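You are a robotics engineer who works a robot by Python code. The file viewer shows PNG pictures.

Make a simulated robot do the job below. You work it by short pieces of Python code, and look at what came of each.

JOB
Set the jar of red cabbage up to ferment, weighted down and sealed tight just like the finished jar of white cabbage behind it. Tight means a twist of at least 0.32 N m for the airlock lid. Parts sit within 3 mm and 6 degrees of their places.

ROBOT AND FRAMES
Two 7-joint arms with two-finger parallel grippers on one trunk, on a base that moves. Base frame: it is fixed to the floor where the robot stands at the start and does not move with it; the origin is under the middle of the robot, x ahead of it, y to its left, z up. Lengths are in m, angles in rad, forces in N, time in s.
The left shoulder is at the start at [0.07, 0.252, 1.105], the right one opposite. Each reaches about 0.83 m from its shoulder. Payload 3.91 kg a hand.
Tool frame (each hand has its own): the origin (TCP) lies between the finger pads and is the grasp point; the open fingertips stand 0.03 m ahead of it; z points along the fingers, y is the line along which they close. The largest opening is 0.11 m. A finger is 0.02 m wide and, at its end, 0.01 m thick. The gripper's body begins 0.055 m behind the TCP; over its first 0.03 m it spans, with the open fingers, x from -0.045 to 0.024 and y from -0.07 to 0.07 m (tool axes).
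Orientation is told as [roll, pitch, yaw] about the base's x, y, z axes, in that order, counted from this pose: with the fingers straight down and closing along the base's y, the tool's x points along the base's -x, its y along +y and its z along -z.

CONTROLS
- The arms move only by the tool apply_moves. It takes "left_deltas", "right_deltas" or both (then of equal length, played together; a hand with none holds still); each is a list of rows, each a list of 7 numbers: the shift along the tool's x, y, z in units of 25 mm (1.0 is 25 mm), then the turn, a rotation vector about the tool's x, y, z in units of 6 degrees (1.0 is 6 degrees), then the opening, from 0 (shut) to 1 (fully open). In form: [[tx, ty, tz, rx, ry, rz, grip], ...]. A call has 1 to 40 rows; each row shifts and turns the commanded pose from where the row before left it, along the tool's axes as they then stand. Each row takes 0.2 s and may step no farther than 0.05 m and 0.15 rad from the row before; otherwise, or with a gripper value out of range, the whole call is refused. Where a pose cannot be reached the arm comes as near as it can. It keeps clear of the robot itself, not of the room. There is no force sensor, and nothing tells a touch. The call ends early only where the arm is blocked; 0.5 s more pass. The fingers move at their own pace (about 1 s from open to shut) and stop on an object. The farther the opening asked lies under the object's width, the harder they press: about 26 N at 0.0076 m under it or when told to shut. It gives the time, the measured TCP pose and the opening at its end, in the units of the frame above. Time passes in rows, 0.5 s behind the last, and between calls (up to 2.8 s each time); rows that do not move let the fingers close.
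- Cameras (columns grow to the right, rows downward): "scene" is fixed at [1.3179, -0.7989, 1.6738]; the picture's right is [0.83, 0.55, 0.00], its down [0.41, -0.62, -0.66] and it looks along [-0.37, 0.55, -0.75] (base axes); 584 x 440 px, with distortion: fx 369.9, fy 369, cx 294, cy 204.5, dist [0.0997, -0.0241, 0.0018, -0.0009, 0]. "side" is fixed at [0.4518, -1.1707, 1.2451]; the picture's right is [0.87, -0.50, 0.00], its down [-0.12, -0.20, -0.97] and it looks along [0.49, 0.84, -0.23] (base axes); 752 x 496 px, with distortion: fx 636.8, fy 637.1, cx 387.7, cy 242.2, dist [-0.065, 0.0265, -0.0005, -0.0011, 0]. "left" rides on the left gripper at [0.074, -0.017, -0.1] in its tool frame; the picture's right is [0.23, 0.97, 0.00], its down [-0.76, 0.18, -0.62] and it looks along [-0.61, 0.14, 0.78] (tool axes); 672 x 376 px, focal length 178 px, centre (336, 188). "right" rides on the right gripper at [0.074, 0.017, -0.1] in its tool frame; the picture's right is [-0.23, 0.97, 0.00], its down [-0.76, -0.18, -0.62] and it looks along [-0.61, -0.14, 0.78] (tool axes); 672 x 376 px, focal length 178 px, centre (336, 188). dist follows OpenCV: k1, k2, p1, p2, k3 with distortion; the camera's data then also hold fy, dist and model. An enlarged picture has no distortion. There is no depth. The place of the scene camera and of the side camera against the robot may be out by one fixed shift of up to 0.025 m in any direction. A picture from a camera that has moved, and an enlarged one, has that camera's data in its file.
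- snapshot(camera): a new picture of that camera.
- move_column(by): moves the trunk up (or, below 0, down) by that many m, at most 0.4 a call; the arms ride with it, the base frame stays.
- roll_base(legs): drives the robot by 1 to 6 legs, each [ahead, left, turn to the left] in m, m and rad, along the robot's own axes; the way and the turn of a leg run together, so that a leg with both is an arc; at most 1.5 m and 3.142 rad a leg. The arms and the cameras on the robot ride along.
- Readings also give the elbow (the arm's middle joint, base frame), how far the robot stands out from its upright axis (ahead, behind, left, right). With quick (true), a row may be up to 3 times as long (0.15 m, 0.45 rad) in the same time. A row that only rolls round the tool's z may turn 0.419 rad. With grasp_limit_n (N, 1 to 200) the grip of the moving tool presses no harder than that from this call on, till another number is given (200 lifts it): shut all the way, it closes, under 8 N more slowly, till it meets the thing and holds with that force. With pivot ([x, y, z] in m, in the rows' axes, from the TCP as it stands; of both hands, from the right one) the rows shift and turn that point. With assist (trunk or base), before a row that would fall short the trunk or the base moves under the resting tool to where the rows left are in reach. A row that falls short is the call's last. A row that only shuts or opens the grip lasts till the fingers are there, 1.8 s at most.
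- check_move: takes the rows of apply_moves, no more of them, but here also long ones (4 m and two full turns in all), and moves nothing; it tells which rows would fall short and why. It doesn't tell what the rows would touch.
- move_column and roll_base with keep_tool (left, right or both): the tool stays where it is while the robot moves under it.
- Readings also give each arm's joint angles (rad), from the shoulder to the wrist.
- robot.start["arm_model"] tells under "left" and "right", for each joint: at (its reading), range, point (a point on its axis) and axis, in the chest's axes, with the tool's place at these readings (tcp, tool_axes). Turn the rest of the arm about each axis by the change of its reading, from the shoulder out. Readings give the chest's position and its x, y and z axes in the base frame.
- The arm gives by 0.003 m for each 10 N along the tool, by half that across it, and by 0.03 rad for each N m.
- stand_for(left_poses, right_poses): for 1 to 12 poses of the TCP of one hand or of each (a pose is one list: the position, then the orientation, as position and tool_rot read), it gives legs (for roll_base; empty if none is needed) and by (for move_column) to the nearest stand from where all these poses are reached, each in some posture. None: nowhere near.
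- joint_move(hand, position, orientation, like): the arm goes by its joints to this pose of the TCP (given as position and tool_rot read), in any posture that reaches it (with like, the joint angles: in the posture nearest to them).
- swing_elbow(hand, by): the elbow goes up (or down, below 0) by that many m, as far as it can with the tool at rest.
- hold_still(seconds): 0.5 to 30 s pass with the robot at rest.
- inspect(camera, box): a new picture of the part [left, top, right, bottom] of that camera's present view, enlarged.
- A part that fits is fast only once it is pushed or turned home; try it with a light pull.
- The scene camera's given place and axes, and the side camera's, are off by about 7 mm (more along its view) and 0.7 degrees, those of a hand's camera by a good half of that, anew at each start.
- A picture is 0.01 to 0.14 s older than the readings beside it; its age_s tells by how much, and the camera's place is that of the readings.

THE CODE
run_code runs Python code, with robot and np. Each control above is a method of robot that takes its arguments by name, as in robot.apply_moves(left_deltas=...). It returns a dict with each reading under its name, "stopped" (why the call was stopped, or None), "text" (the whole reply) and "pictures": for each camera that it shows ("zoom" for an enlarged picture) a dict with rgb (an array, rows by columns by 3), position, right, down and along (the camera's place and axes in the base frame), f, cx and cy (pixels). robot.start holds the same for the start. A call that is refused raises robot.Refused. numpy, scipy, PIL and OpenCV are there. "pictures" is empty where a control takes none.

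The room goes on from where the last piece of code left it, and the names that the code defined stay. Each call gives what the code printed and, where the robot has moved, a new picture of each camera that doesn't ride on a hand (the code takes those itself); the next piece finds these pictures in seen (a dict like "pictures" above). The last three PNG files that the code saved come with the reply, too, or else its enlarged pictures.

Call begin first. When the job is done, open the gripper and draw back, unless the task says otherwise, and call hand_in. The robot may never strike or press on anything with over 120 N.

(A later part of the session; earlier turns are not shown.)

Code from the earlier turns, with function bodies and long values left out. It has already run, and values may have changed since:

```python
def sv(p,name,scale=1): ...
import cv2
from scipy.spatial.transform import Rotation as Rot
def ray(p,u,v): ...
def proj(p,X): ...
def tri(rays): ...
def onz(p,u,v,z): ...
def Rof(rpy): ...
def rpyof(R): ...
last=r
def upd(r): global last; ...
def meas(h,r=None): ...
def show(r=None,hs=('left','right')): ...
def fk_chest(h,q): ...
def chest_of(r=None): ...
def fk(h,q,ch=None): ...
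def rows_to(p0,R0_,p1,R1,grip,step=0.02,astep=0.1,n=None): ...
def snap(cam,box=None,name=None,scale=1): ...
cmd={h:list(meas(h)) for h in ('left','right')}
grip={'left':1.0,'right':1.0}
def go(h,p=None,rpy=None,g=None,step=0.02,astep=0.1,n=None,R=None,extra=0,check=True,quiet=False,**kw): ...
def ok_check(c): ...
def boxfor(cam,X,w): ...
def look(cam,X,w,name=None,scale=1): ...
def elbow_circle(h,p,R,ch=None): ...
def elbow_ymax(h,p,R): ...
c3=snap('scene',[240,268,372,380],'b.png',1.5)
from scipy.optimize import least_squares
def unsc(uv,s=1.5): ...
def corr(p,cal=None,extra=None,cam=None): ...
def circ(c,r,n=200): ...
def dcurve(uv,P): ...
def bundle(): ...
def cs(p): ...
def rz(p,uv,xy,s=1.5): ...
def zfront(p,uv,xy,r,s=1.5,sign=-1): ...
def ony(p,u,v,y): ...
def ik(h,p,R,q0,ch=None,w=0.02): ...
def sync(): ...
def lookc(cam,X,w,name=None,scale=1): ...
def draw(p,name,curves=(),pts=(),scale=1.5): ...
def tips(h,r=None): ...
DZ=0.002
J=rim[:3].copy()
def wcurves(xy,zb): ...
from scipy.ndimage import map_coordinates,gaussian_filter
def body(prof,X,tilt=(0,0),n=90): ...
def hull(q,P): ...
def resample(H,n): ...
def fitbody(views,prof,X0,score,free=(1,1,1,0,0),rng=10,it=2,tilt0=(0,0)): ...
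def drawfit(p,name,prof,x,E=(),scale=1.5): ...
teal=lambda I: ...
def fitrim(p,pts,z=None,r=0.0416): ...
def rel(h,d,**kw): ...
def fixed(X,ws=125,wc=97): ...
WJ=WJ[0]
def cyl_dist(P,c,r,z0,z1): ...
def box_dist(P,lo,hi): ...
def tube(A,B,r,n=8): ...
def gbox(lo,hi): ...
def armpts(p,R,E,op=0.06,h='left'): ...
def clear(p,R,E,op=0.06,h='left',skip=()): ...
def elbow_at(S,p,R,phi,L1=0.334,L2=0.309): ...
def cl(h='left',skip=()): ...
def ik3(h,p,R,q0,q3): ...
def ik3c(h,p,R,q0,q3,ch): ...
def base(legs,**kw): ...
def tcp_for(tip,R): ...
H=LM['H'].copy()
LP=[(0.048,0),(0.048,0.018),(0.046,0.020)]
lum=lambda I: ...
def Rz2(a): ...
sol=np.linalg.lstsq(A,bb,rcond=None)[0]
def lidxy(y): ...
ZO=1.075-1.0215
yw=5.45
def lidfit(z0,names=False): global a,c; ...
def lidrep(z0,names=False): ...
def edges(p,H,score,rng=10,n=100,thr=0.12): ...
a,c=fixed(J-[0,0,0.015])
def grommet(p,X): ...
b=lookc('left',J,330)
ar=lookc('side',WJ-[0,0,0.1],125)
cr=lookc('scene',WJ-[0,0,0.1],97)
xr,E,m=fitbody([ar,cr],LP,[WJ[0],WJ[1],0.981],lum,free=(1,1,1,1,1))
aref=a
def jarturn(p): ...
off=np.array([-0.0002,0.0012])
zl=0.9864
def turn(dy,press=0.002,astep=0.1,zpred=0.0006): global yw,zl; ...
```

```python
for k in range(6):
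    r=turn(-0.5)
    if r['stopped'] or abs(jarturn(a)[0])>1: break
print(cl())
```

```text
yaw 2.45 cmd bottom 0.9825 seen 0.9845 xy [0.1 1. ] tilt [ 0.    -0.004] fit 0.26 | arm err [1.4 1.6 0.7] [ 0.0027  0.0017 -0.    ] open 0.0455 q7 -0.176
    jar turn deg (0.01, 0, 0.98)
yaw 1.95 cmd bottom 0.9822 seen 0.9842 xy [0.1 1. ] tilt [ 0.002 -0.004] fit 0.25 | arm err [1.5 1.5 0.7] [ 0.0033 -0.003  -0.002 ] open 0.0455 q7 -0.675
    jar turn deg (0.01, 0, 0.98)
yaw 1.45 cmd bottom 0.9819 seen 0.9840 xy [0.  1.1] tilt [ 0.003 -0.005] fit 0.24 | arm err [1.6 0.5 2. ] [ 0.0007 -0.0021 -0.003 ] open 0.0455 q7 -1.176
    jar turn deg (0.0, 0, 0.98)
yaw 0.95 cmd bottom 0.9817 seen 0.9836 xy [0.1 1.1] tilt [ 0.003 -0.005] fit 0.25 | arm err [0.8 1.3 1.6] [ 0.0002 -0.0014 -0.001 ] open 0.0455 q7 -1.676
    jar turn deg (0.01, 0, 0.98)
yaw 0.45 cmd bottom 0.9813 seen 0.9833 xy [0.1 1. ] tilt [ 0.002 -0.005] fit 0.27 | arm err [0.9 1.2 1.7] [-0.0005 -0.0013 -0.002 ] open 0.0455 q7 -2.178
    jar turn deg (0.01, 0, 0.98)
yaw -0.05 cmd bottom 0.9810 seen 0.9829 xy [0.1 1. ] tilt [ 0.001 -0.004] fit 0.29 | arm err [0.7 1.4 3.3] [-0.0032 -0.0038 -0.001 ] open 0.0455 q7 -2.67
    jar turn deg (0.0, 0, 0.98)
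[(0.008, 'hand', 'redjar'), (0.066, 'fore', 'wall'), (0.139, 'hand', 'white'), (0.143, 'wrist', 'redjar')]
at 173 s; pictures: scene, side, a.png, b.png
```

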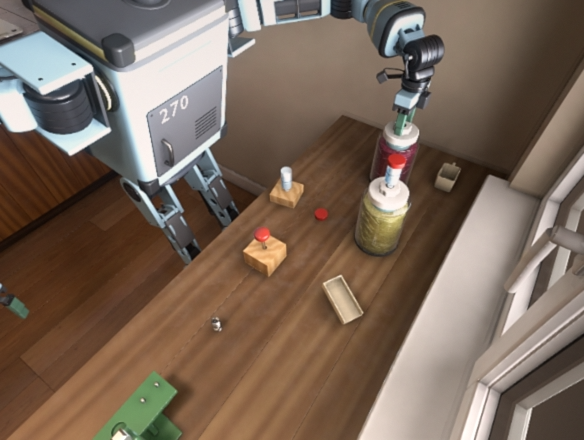

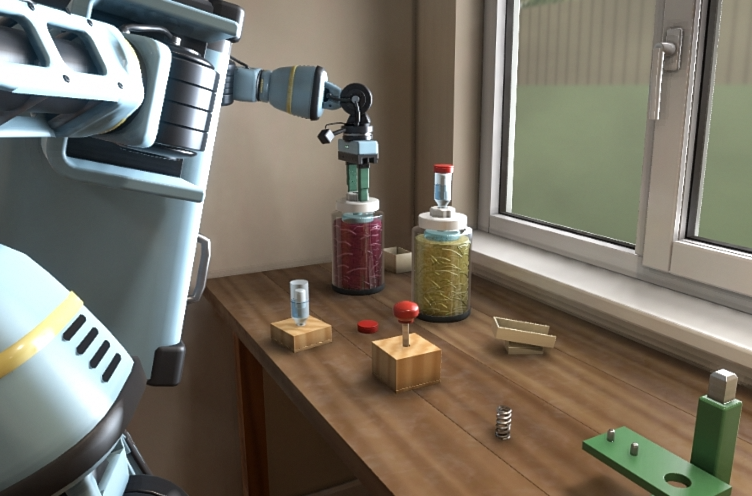

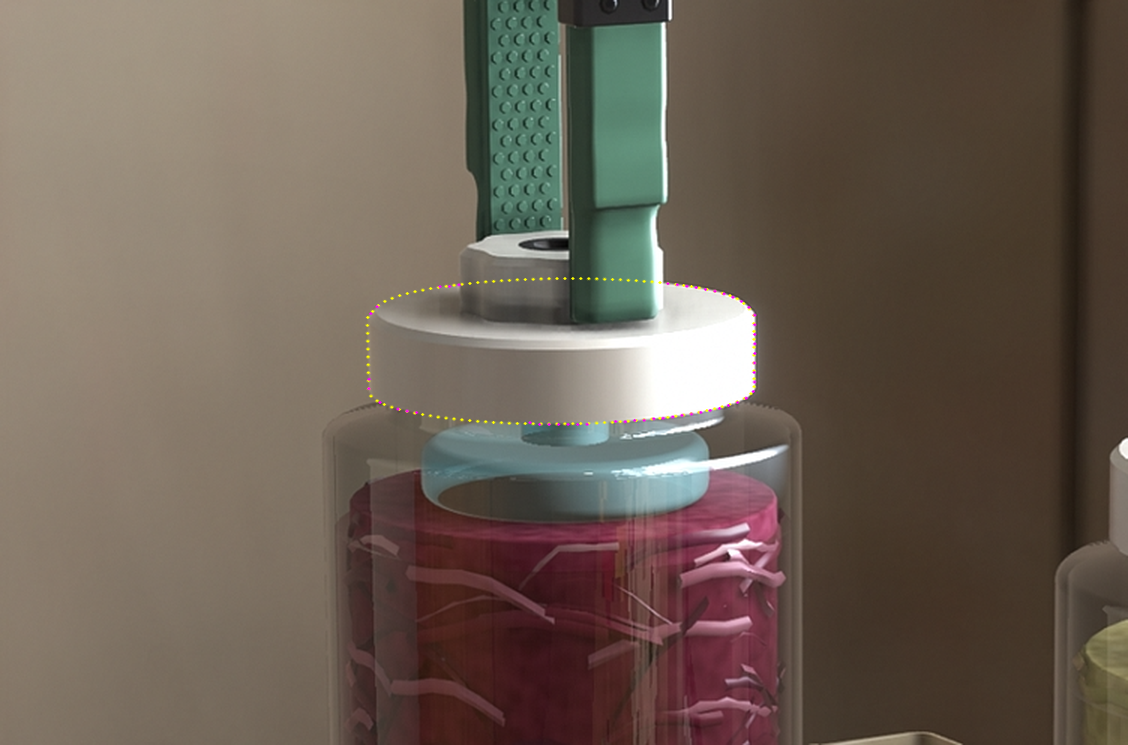

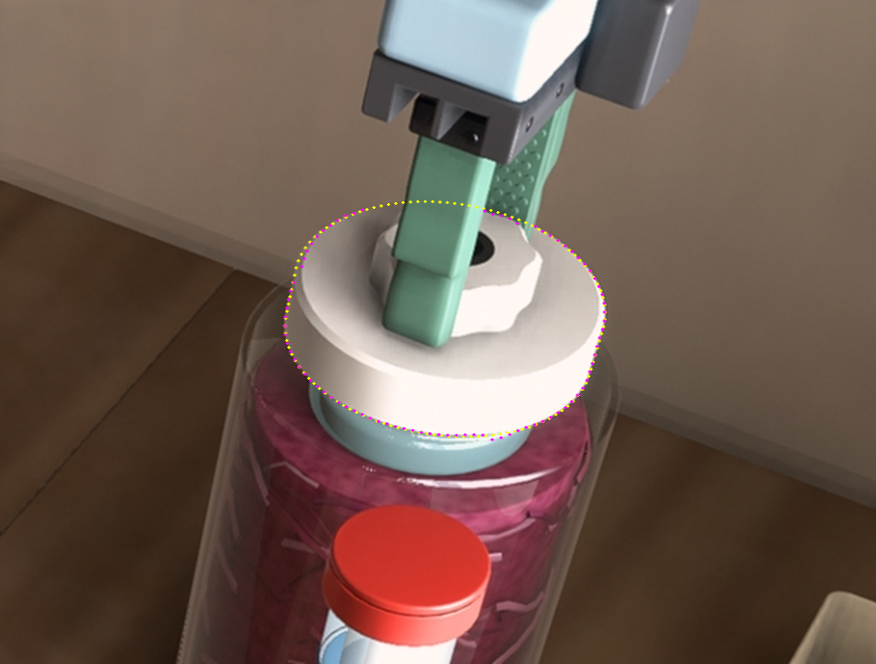

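```python
go('left',[*(lidxy(yw)+off),zl+ZO],quiet=True,extra=1)
go('left',g=0.63,extra=3)
sol[2:]=[0,sol[3]]
off=np.array([-0.0005,0.0008])
go('left',[*(lidxy(yw)+off),zl+ZO+0.004],quiet=True)
y1=yw+7*np.pi/4
for y in (yw+7*np.pi/8,y1): go('left',[*(lidxy(y)+off),zl+ZO+0.004],[0,0,y],astep=0.14,quiet=True)
yw=y1
go('left',[*(lidxy(yw)+off),zl+ZO],extra=1)
b=lookc('left',J+[0,0,0.02],260,'c.png',1.5)
go('left',g=0.0,extra=3); x=lidrep(zl,True); print(jarturn(a))
b=lookc('left',J+[0,0,0.02],260,'b.png',1.5)
```

```text
check: every row is in reach
left at [1.1039 0.095  1.0355] [-0.003 -0.004 -0.052] err mm [ 0.0837 -0.5423 -0.8926] rot err [-0.0032 -0.0038 -0.002 ] open 0.0693 elbow [0.8242, 0.2208, 1.2659] q [1.965, 0.803, -1.857, 1.365, -1.428, 1.422, -2.667]
check: every row is in reach
left at [1.1025 0.0951 1.0358] [ 0.    -0.004 -0.84 ] err mm [ 0.0412 -0.0429 -0.5926] rot err [-0.003  -0.0027 -0.0046] open 0.0695 elbow [0.8293, 0.2076, 1.3122] q [2.161, 0.728, -2.215, 1.363, -1.211, 1.251, 2.784]
check: every row is in reach
left at [1.1042 0.0956 1.036 ] [ 0.    -0.002 -0.837] err mm [ 1.7412  0.4571 -0.3926] rot err [-0.0015 -0.0013 -0.0016] open 0.0458 elbow [0.8293, 0.2076, 1.3122] q [2.161, 0.728, -2.213, 1.36, -1.211, 1.251, 2.782]
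cmd bottom 0.9829 seen 0.9829 xy [0.1 1. ] tilt [ 0.001 -0.004] fit 0.38 | arm err [ 1.7  0.5 -0.4] [-0.0015 -0.0013 -0.0016] open 0.0458 q7 2.782
(-0.0, 0, 0.98)
at 187 s; pictures: scene, side, c.png, a.png, b.png
```

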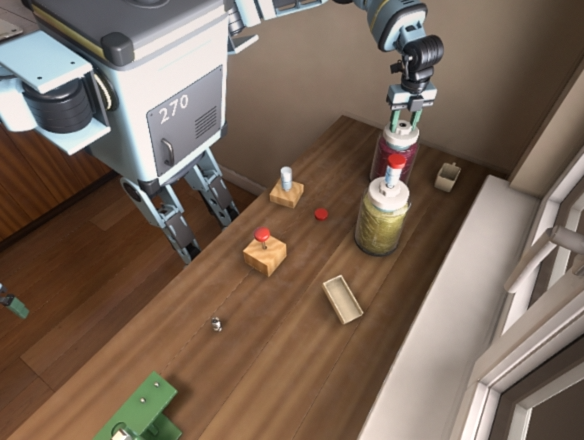

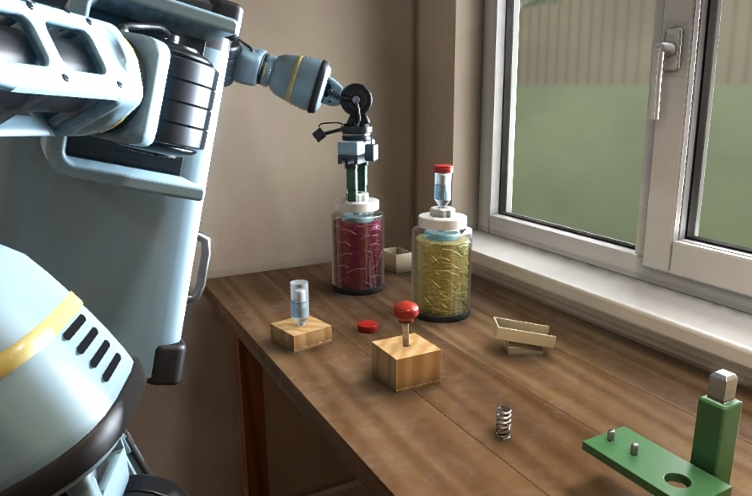

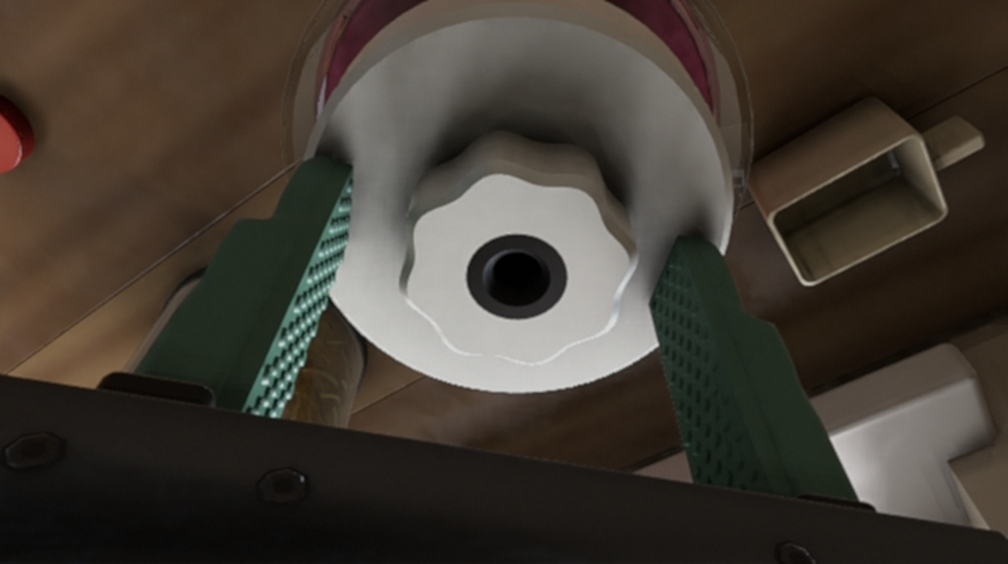

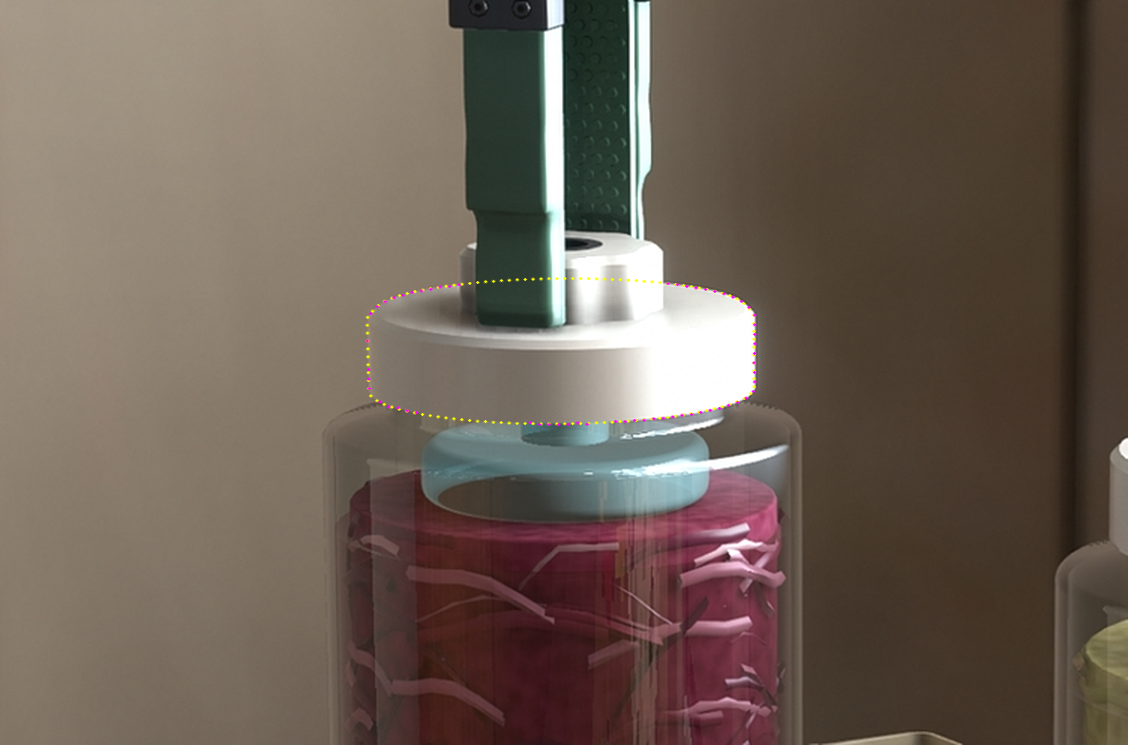

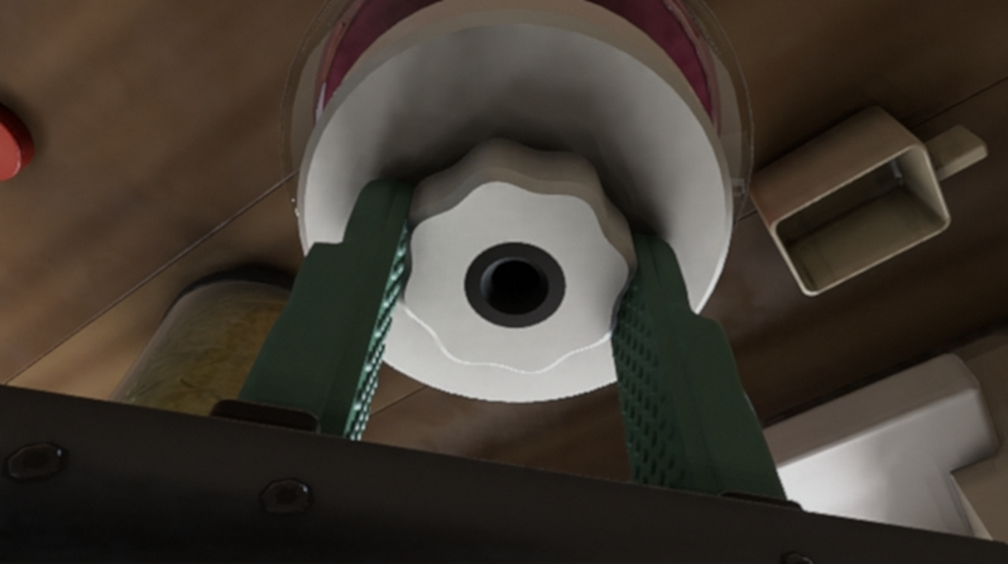

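```python
KBOX=[206,95,466,241]
def knobpic(name=None): return snap('left',KBOX,name,1.5)
def knobring(p):
    q=cs(p); pm,Rm=meas('left'); 
    # camera-rigid plane of the knob top
    Rc=np.stack([q['right'],q['down'],q['along']],1)
    if 'KPL' not in globals():
        g=grommet(p,np.array([J[0],J[1],zl+0.0357+0.001])); X=np.array([g[0],g[1],zl+0.0357+0.001]); globals()['KPL']=(Rc.T@(X-q['position']),Rc.T@Rof([0,0,yw]))
    X,Rk=KPL; an=np.radians(np.arange(-60,60.01,0.25)); rr=np.linspace(0.019,0.026,29)
    P=X+(rr[:,None,None]*(np.cos(an)[None,:,None]*Rk[:,0]+np.sin(an)[None,:,None]*Rk[:,1]))
    u=P[...,0]/P[...,2]*q['f']+q['cx']; v=P[...,1]/P[...,2]*q['f']+q['cy']
    I=map_coordinates(gaussian_filter(np.asarray(p['rgb'],float).mean(2),0.7),[v,u],order=1); g=np.abs(np.gradient(I,axis=0))**4
    re=(g*rr[:,None]).sum(0)/g.sum(0)
    A=np.stack([np.cos(8*an),np.sin(8*an),np.ones_like(an),np.cos(an),np.sin(an)],1); k=np.linalg.lstsq(A,re,rcond=None)[0]
    return round(float(np.degrees(np.arctan2(k[1],k[0])/8)),2),round(float(np.hypot(k[0],k[1])*1000),2)
print('knob phase',knobring(knobpic()))
for k in range(8):
    r=turn(-0.5,press=0.003); print('    knob phase',knobring(knobpic('c.png')))
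    if r['stopped'] or abs(jarturn(a)[0])>0.5 or zl<0.9814: break
```

```text
knob phase (19.84, 1.02)
yaw 4.95 cmd bottom 0.9796 seen 0.9827 xy [0.1 1. ] tilt [ 0.004 -0.003] fit 0.38 | arm err [1.6 0.4 2.5] [0.     0.     0.0044] open 0.0458 q7 2.297
    jar turn deg (-0.0, 0, 0.98)
    knob phase (-22.21, 0.88)
yaw 4.45 cmd bottom 0.9794 seen 0.9823 xy [0.1 1. ] tilt [ 0.004 -0.002] fit 0.30 | arm err [0.9 0.3 2.2] [-0.0017  0.0015  0.0024] open 0.0458 q7 1.806
    jar turn deg (-0.0, 0, 0.98)
    knob phase (21.78, 0.71)
yaw 3.95 cmd bottom 0.9790 seen 0.9820 xy [0.1 0.9] tilt [ 0.004 -0.003] fit 0.26 | arm err [0.8 0.4 2.3] [-0.0007 -0.0021  0.0004] open 0.0455 q7 1.311
    jar turn deg (-0.0, 0, 0.98)
    knob phase (18.86, 0.67)
yaw 3.45 cmd bottom 0.9787 seen 0.9817 xy [0.1 0.9] tilt [ 0.003 -0.003] fit 0.25 | arm err [1.1 1.  3.5] [-0.0004 -0.0054  0.0064] open 0.0455 q7 0.822
    jar turn deg (-0.0, 0, 0.98)
    knob phase (-20.34, 0.83)
yaw 2.95 cmd bottom 0.9784 seen 0.9813 xy [0.1 0.9] tilt [ 0.002 -0.004] fit 0.28 | arm err [1.2 1.2 3.5] [-0.0029 -0.0045  0.0042] open 0.0455 q7 0.318
    jar turn deg (-0.0, 0, 0.98)
    knob phase (-20.62, 0.72)
at 193 s; pictures: scene, side, a.png, b.png, c.png
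```

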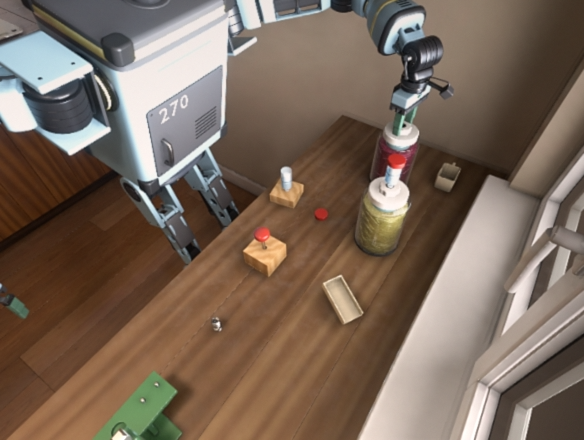

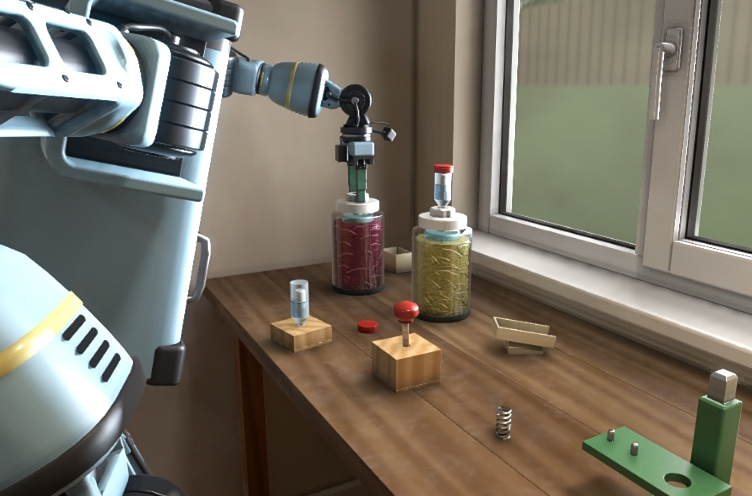

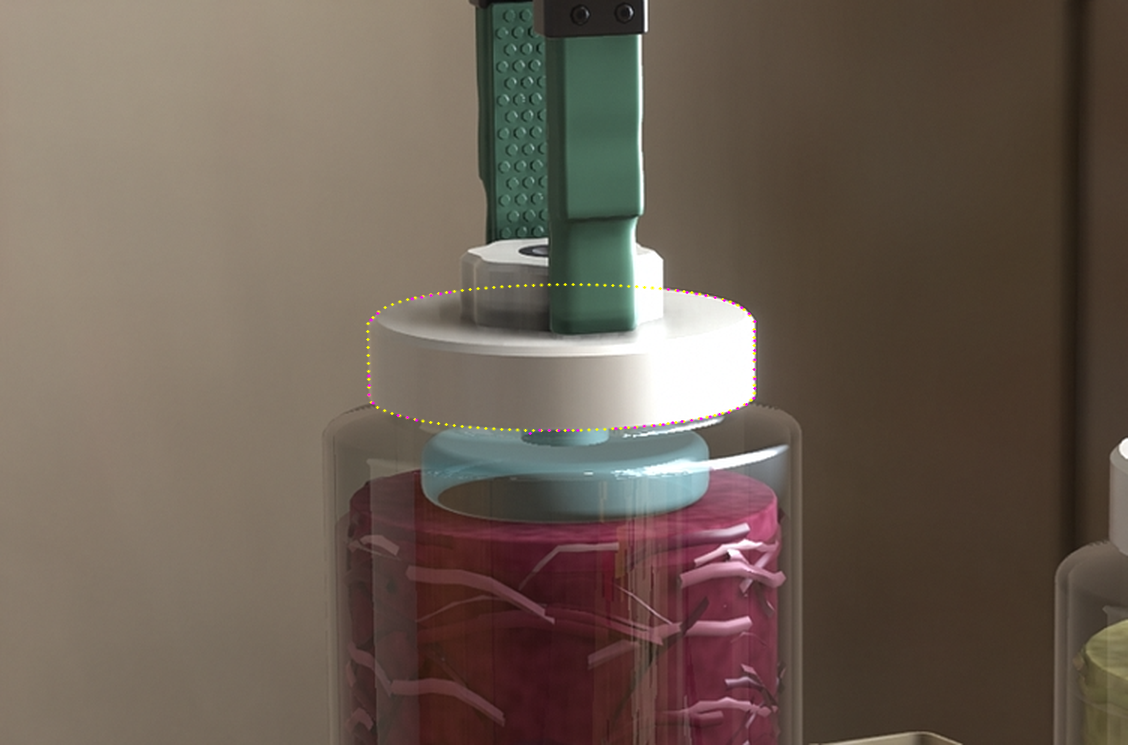

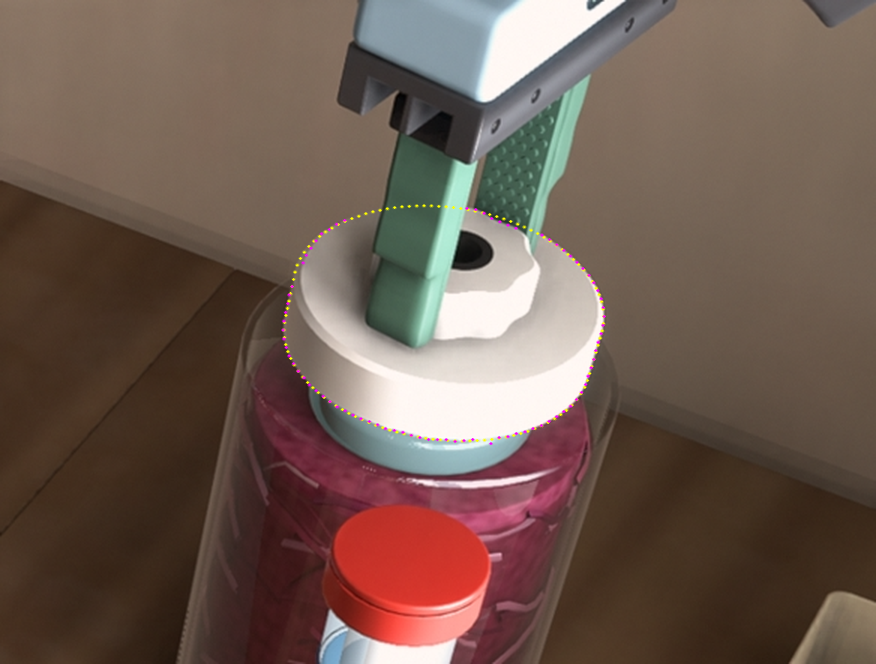

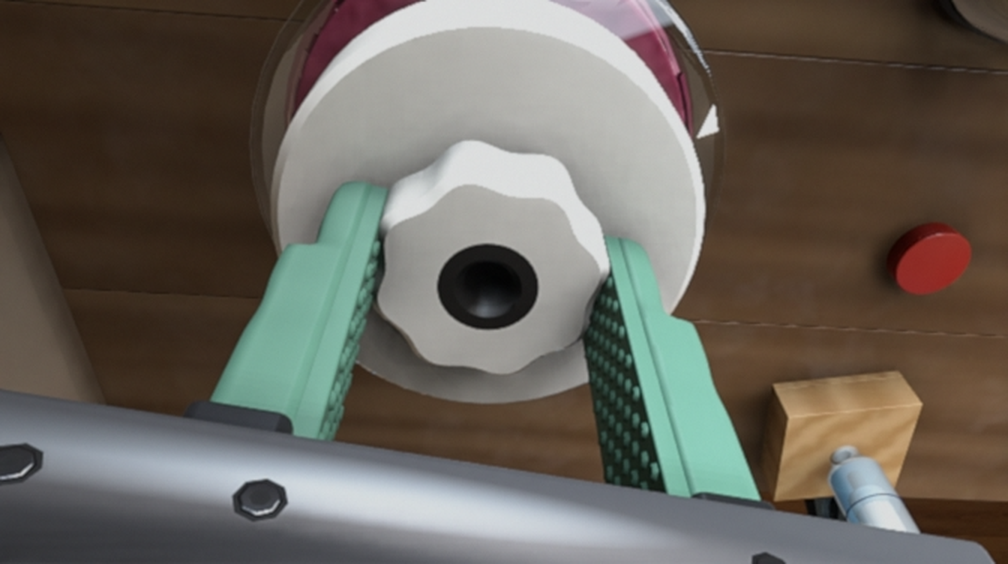

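```python
def lag():
    pm,Rm=meas('left'); return Rot.from_matrix(Rm@cmd['left'][1].T).as_rotvec()[2]
for k in range(12):
    r=turn(-0.15,press=0.006,astep=0.05); kp=knobring(knobpic('c.png')); print('    knob phase',kp,'lag',round(lag(),4),'q7-yaw',round(last['left_joint angles'][6]-yw,4))
    if r['stopped'] or abs(jarturn(a)[0])>0.5 or lag()>0.012 or last['left_opening']>0.0466: break
```

```text
yaw 2.80 cmd bottom 0.9752 seen 0.9812 xy [0.1 0.9] tilt [ 0.001 -0.004] fit 0.25 | arm err [1.2 1.1 6.5] [-0.0017 -0.0047  0.0052] open 0.0458 q7 0.171
    jar turn deg (-0.0, 0, 0.98)
    knob phase (-20.16, 0.7) lag 0.0052 q7-yaw -2.6268
yaw 2.65 cmd bottom 0.9751 seen 0.9811 xy [0.1 0.9] tilt [ 0.002 -0.004] fit 0.26 | arm err [2.6 1.6 5.4] [-0.0028 -0.0053  0.0052] open 0.0458 q7 0.019
    jar turn deg (-0.0, 0, 0.98)
    knob phase (-19.45, 0.66) lag 0.0052 q7-yaw -2.6288
yaw 2.50 cmd bottom 0.9750 seen 0.9810 xy [0.1 1. ] tilt [ 0.001 -0.005] fit 0.32 | arm err [2.7 1.6 5.4] [-0.0028 -0.0054  0.0042] open 0.0456 q7 -0.126
    jar turn deg (-0.0, 0, 0.97)
    knob phase (-18.96, 0.66) lag 0.0042 q7-yaw -2.6238
yaw 2.35 cmd bottom 0.9749 seen 0.9809 xy [0.1 1. ] tilt [ 0.001 -0.005] fit 0.25 | arm err [2.7 1.6 5.4] [-0.0014 -0.0042  0.0062] open 0.0456 q7 -0.274
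    jar turn deg (0.0, 0, 0.97)
    knob phase (-18.56, 0.74) lag 0.0062 q7-yaw -2.6218
yaw 2.20 cmd bottom 0.9749 seen 0.9809 xy [0.  0.9] tilt [ 0.001 -0.004] fit 0.22 | arm err [2.7 1.6 5.3] [-0.0032 -0.0024  0.0052] open 0.0456 q7 -0.426
    jar turn deg (0.0, 0, 0.97)
    knob phase (-18.42, 0.9) lag 0.0052 q7-yaw -2.6238
yaw 2.05 cmd bottom 0.9748 seen 0.9808 xy [0.1 1. ] tilt [ 0.002 -0.004] fit 0.32 | arm err [2.8 1.7 5.3] [-0.0044 -0.0023  0.0062] open 0.0456 q7 -0.576
    jar turn deg (0.01, 0, 0.97)
    knob phase (-20.65, 0.92) lag 0.0062 q7-yaw -2.6238
yaw 1.90 cmd bottom 0.9747 seen 0.9806 xy [0.1 1. ] tilt [ 0.002 -0.004] fit 0.29 | arm err [2.8 1.5 5.3] [-0.0047 -0.0016  0.0122] open 0.0456 q7 -0.717
    jar turn deg (0.0, 0, 0.97)
    knob phase (21.37, 1.17) lag 0.0122 q7-yaw -2.6148
at 200 s; pictures: scene, side, a.png, b.png, c.png
```

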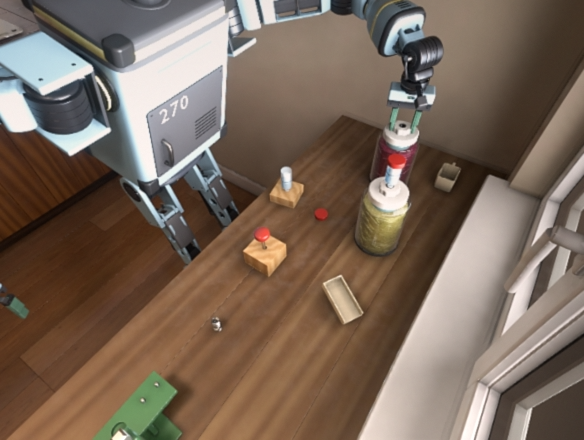

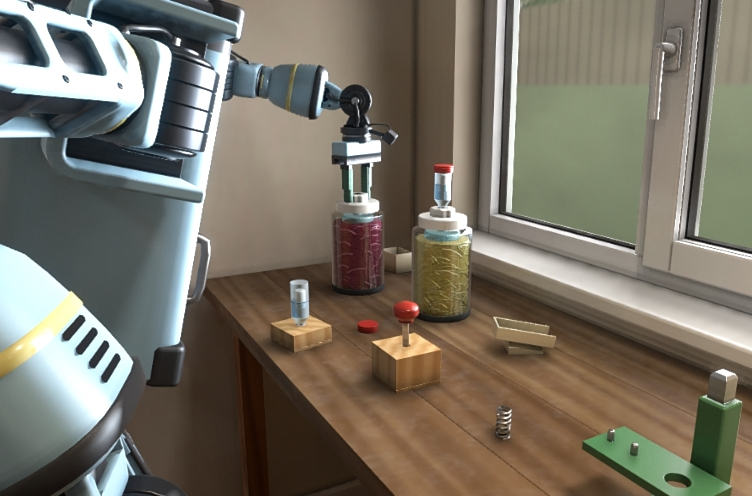

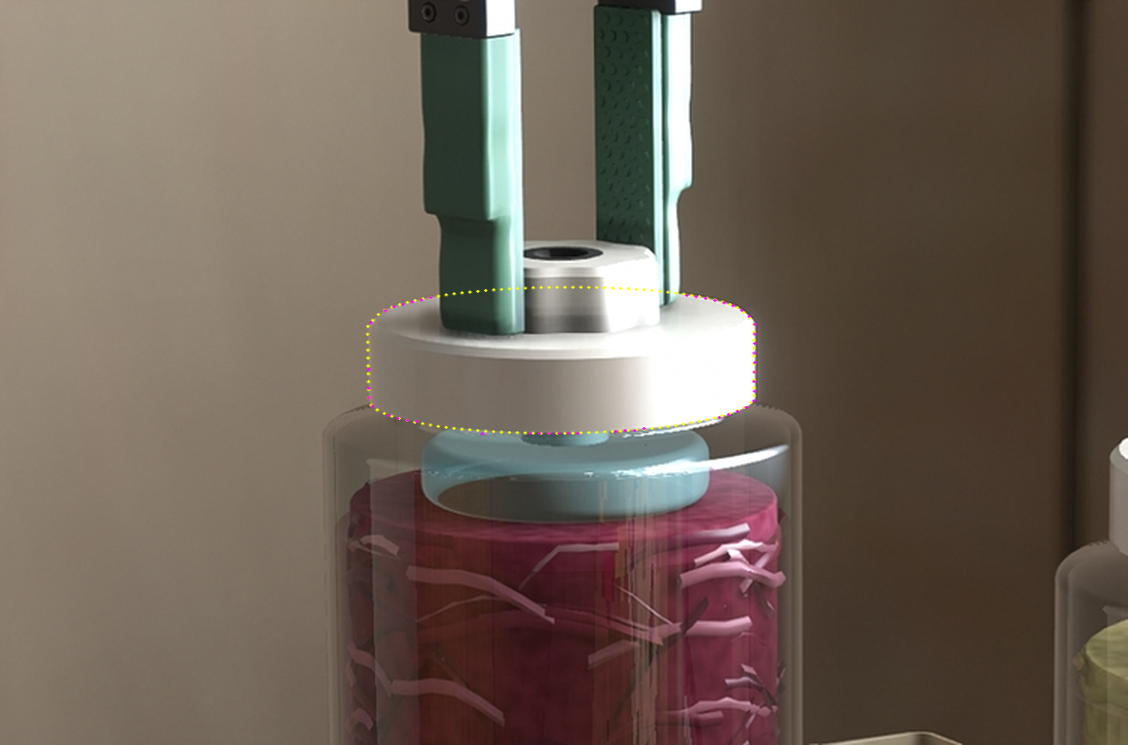

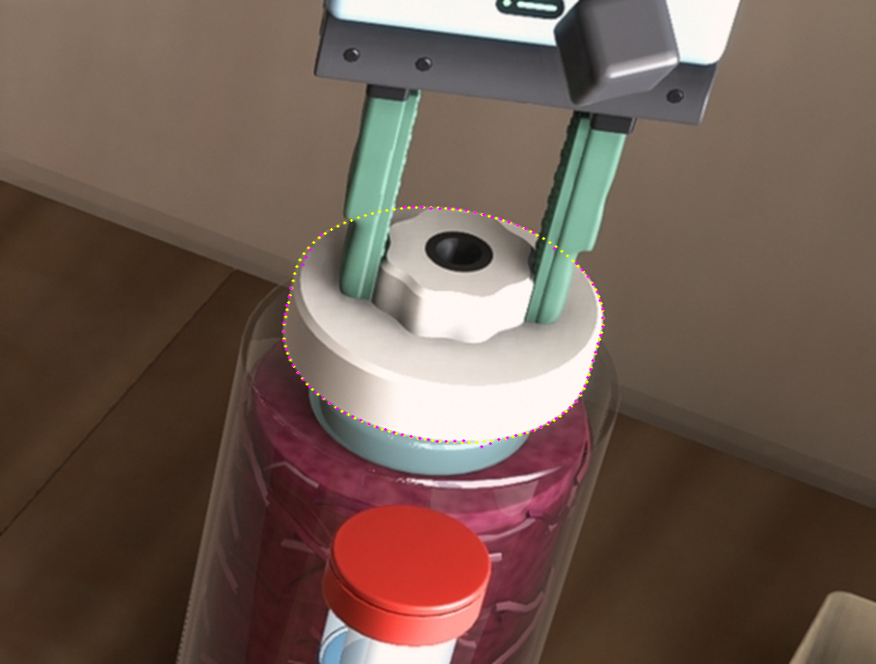

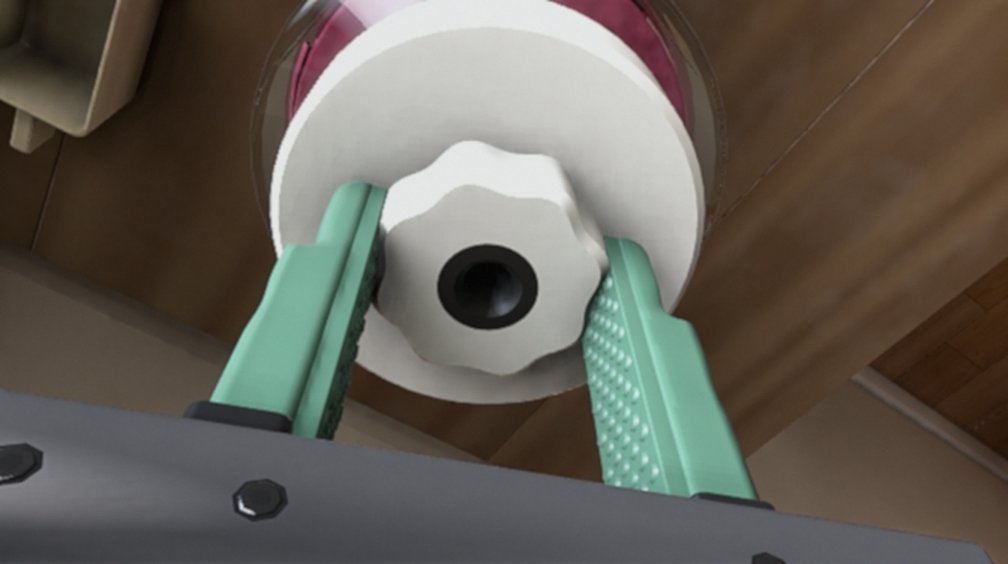

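```python
for k in range(10):
    r=turn(-0.035,press=0.007,astep=0.018); kp=knobring(knobpic('c.png')); print('    knob phase',kp,'lag',round(lag(),4),'q7-yaw',round(last['left_joint angles'][6]-yw,4))
    if r['stopped'] or abs(jarturn(a)[0])>0.5 or lag()>0.026 or last['left_opening']>0.0466: break
```

```text
yaw 1.86 cmd bottom 0.9736 seen 0.9806 xy [0.1 1. ] tilt [ 0.002 -0.005] fit 0.30 | arm err [2.8 1.5 6.4] [-0.0026 -0.0018  0.0132] open 0.0456 q7 -0.754
    jar turn deg (-0.0, 0, 0.97)
    knob phase (21.17, 1.25) lag 0.0132 q7-yaw -2.6168
yaw 1.83 cmd bottom 0.9736 seen 0.9806 xy [0.1 1. ] tilt [ 0.001 -0.005] fit 0.29 | arm err [2.8 1.5 6.4] [-0.0014 -0.0025  0.0112] open 0.0456 q7 -0.791
    jar turn deg (-0.0, 0, 0.97)
    knob phase (20.99, 1.32) lag 0.0112 q7-yaw -2.6188
yaw 1.79 cmd bottom 0.9736 seen 0.9806 xy [0. 1.] tilt [ 0.002 -0.004] fit 0.26 | arm err [2.8 1.5 6.4] [-0.0046 -0.0021  0.0112] open 0.0456 q7 -0.824
    jar turn deg (-0.0, 0, 0.97)
    knob phase (20.82, 1.37) lag 0.0112 q7-yaw -2.6168
yaw 1.76 cmd bottom 0.9736 seen 0.9806 xy [0.1 1. ] tilt [ 0.002 -0.005] fit 0.26 | arm err [1.1 0.6 6.4] [-0.0037 -0.0018  0.0182] open 0.0456 q7 -0.853
    jar turn deg (-0.0, 0, 0.97)
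    knob phase (20.78, 1.42) lag 0.0182 q7-yaw -2.6108
yaw 1.72 cmd bottom 0.9736 seen 0.9806 xy [0. 1.] tilt [ 0.002 -0.004] fit 0.27 | arm err [1.1 0.6 6.4] [-0.0031  0.0005  0.0192] open 0.0456 q7 -0.89
    jar turn deg (-0.0, 0, 0.97)
    knob phase (20.59, 1.46) lag 0.0192 q7-yaw -2.6128
yaw 1.69 cmd bottom 0.9736 seen 0.9806 xy [0.1 0.9] tilt [ 0.002 -0.005] fit 0.26 | arm err [1.2 0.5 6.4] [-0.0037 -0.0025  0.0202] open 0.0456 q7 -0.92
    jar turn deg (-0.01, 0, 0.97)
    knob phase (20.64, 1.52) lag 0.0202 q7-yaw -2.6078
yaw 1.65 cmd bottom 0.9736 seen 0.9806 xy [0.  0.9] tilt [ 0.002 -0.003] fit 0.25 | arm err [1.2 0.5 6.4] [-0.0038 -0.0024  0.0192] open 0.0456 q7 -0.955
    jar turn deg (-0.01, 0, 0.97)
    knob phase (20.51, 1.54) lag 0.0192 q7-yaw -2.6078
yaw 1.62 cmd bottom 0.9735 seen 0.9806 xy [0.  0.9] tilt [ 0.002 -0.004] fit 0.27 | arm err [1.2 0.5 6.4] [-0.0039 -0.0012  0.0232] open 0.0456 q7 -0.986
    jar turn deg (-0.01, 0, 0.96)
    knob phase (20.55, 1.53) lag 0.0232 q7-yaw -2.6038
yaw 1.58 cmd bottom 0.9735 seen 0.9805 xy [0.  0.9] tilt [ 0.003 -0.003] fit 0.23 | arm err [1.2 0.6 6.4] [-0.0039 -0.0031  0.0252] open 0.0456 q7 -1.021
    jar turn deg (-0.01, 0, 0.96)
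    knob phase (20.71, 1.47) lag 0.0252 q7-yaw -2.6038
yaw 1.55 cmd bottom 0.9735 seen 0.9805 xy [0.  0.9] tilt [ 0.003 -0.004] fit 0.33 | arm err [1.2 0.5 6.4] [-0.002  -0.003   0.0212] open 0.0456 q7 -1.059
    jar turn deg (-0.02, 0, 0.96)
    knob phase (20.98, 1.4) lag 0.0212 q7-yaw -2.6068
at 207 s; pictures: scene, side, a.png, b.png, c.png
```

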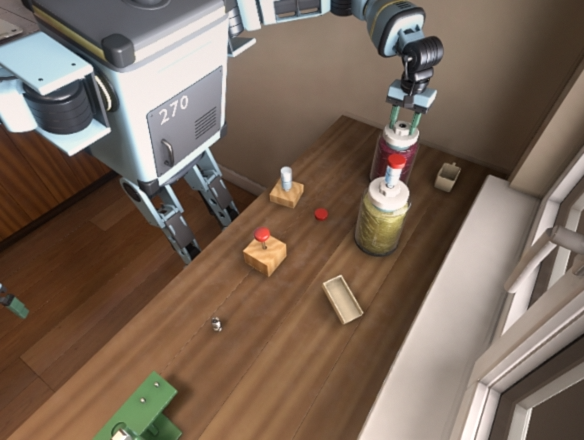

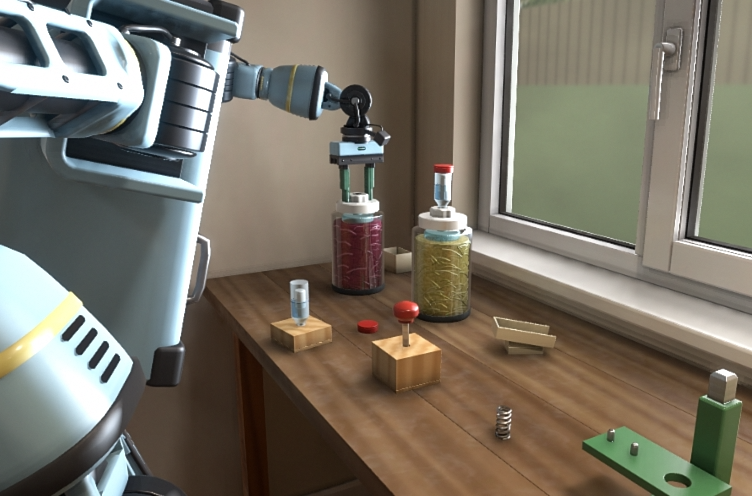

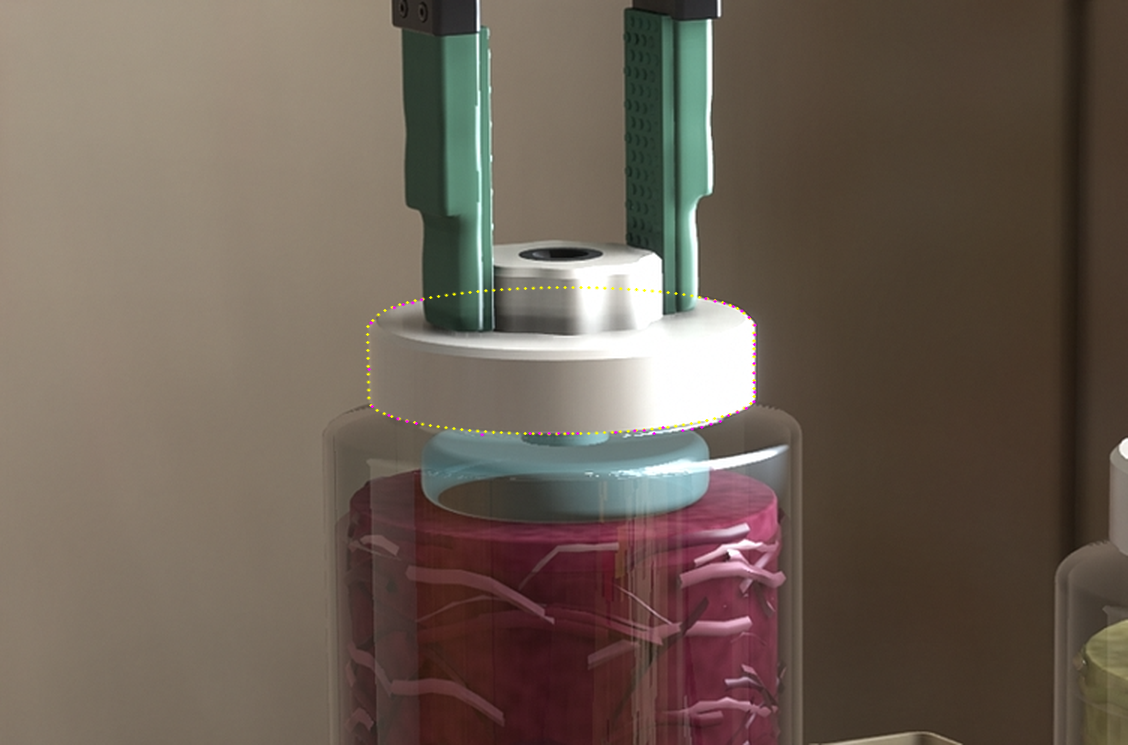

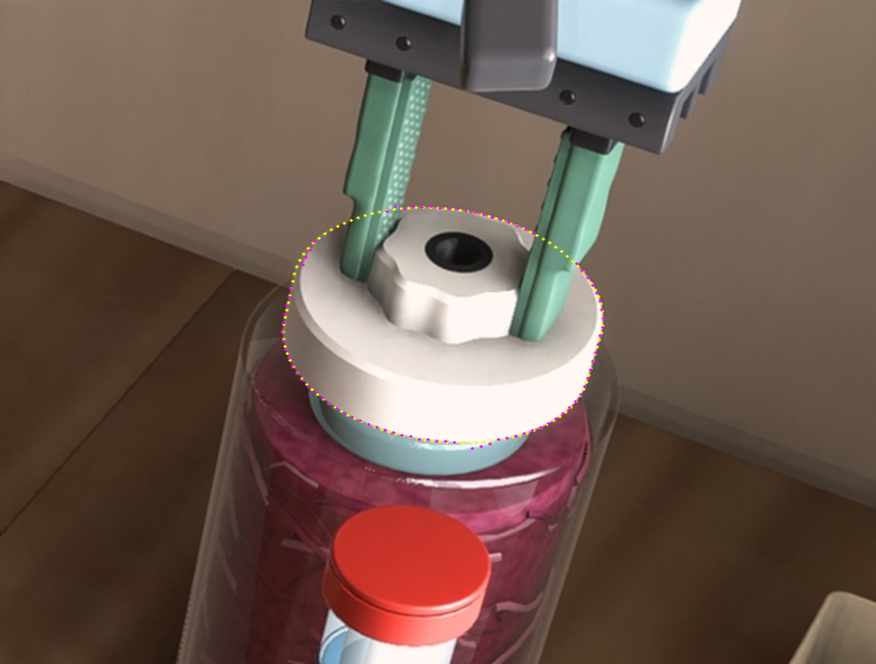

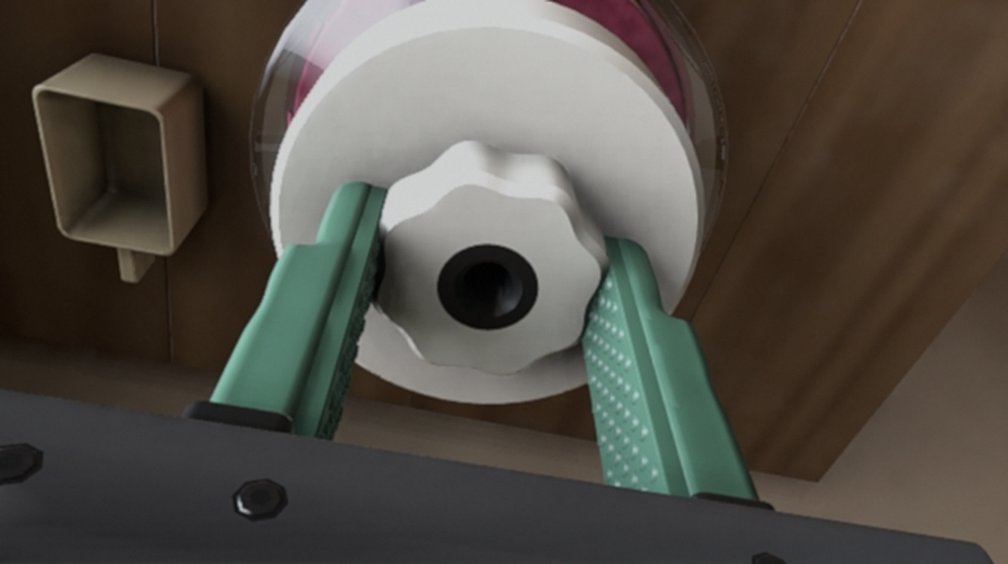

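```python
for k in range(2):
    r=turn(-0.035,press=0.007,astep=0.018); kp=knobring(knobpic('c.png')); print('    knob phase',kp,'lag',round(lag(),4),'q7-yaw',round(last['left_joint angles'][6]-yw,4))
    if r['stopped'] or abs(jarturn(a)[0])>0.5: break
r=upd(robot.hold_still(seconds=1)); print('held lag',lag())
lg=lag()
# relax the twist (not past zero) and the push, then open
go('left',[*(lidxy(yw)+off),zl+ZO-0.001],[0,0,yw+lg*0.6],n=3,extra=1)
go('left',g=0.63,extra=3)
rel('left',[0,0,0.05],step=0.012)
x=lidrep(0.9805,True); print(jarturn(a))
```

```text
yaw 1.51 cmd bottom 0.9735 seen 0.9805 xy [0.  0.9] tilt [ 0.003 -0.003] fit 0.29 | arm err [1.2 0.5 6.4] [-0.0021 -0.0019  0.0202] open 0.0456 q7 -1.093
    jar turn deg (-0.02, 0, 0.96)
    knob phase (21.48, 1.31) lag 0.0202 q7-yaw -2.6058
yaw 1.48 cmd bottom 0.9735 seen 0.9805 xy [-0.   0.9] tilt [ 0.002 -0.003] fit 0.31 | arm err [1.2 0.4 6.4] [-0.0022 -0.0028  0.0422] open 0.0459 q7 -1.107
    jar turn deg (-0.02, 0, 0.96)
    knob phase (21.02, 1.31) lag 0.0422 q7-yaw -2.5848
held lag 0.04221581048458127
check: every row is in reach
left at [1.1033 0.0954 1.0334] [-0.003  0.002  1.52 ] err mm [1.1512 0.3603 0.3912] rot err [-0.0022 -0.0029  0.0169] open 0.0459 elbow [0.8262, 0.2213, 1.2728] q [2.011, 0.794, -1.934, 1.365, -1.384, 1.386, -1.105]
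check: every row is in reach
left at [1.1052 0.0964 1.0349] [-0.002  0.003  1.501] err mm [3.0512 1.3603 1.8912] rot err [-0.0031 -0.0018 -0.0021] open 0.0688 elbow [0.8287, 0.2203, 1.2709] q [2.009, 0.792, -1.932, 1.361, -1.384, 1.384, -1.122]
check: every row is in reach
left at [1.102  0.0939 1.0807] [-0.002  0.003  1.501] err mm [-0.1488 -1.1397 -2.3088] rot err [-0.0031 -0.0018 -0.0021] open 0.0695 elbow [0.822, 0.2204, 1.2972] q [2.101, 0.794, -1.93, 1.368, -1.34, 1.464, -1.124]
cmd bottom 1.0295 seen 0.9805 xy [0. 1.] tilt [ 0.002 -0.003] fit 0.32 | arm err [-0.1 -1.1 -2.3] [-0.0031 -0.0018 -0.0021] open 0.0695 q7 -1.124
(-0.04, 0, 0.95)
at 213 s; pictures: scene, side, c.png, a.png, b.png
```

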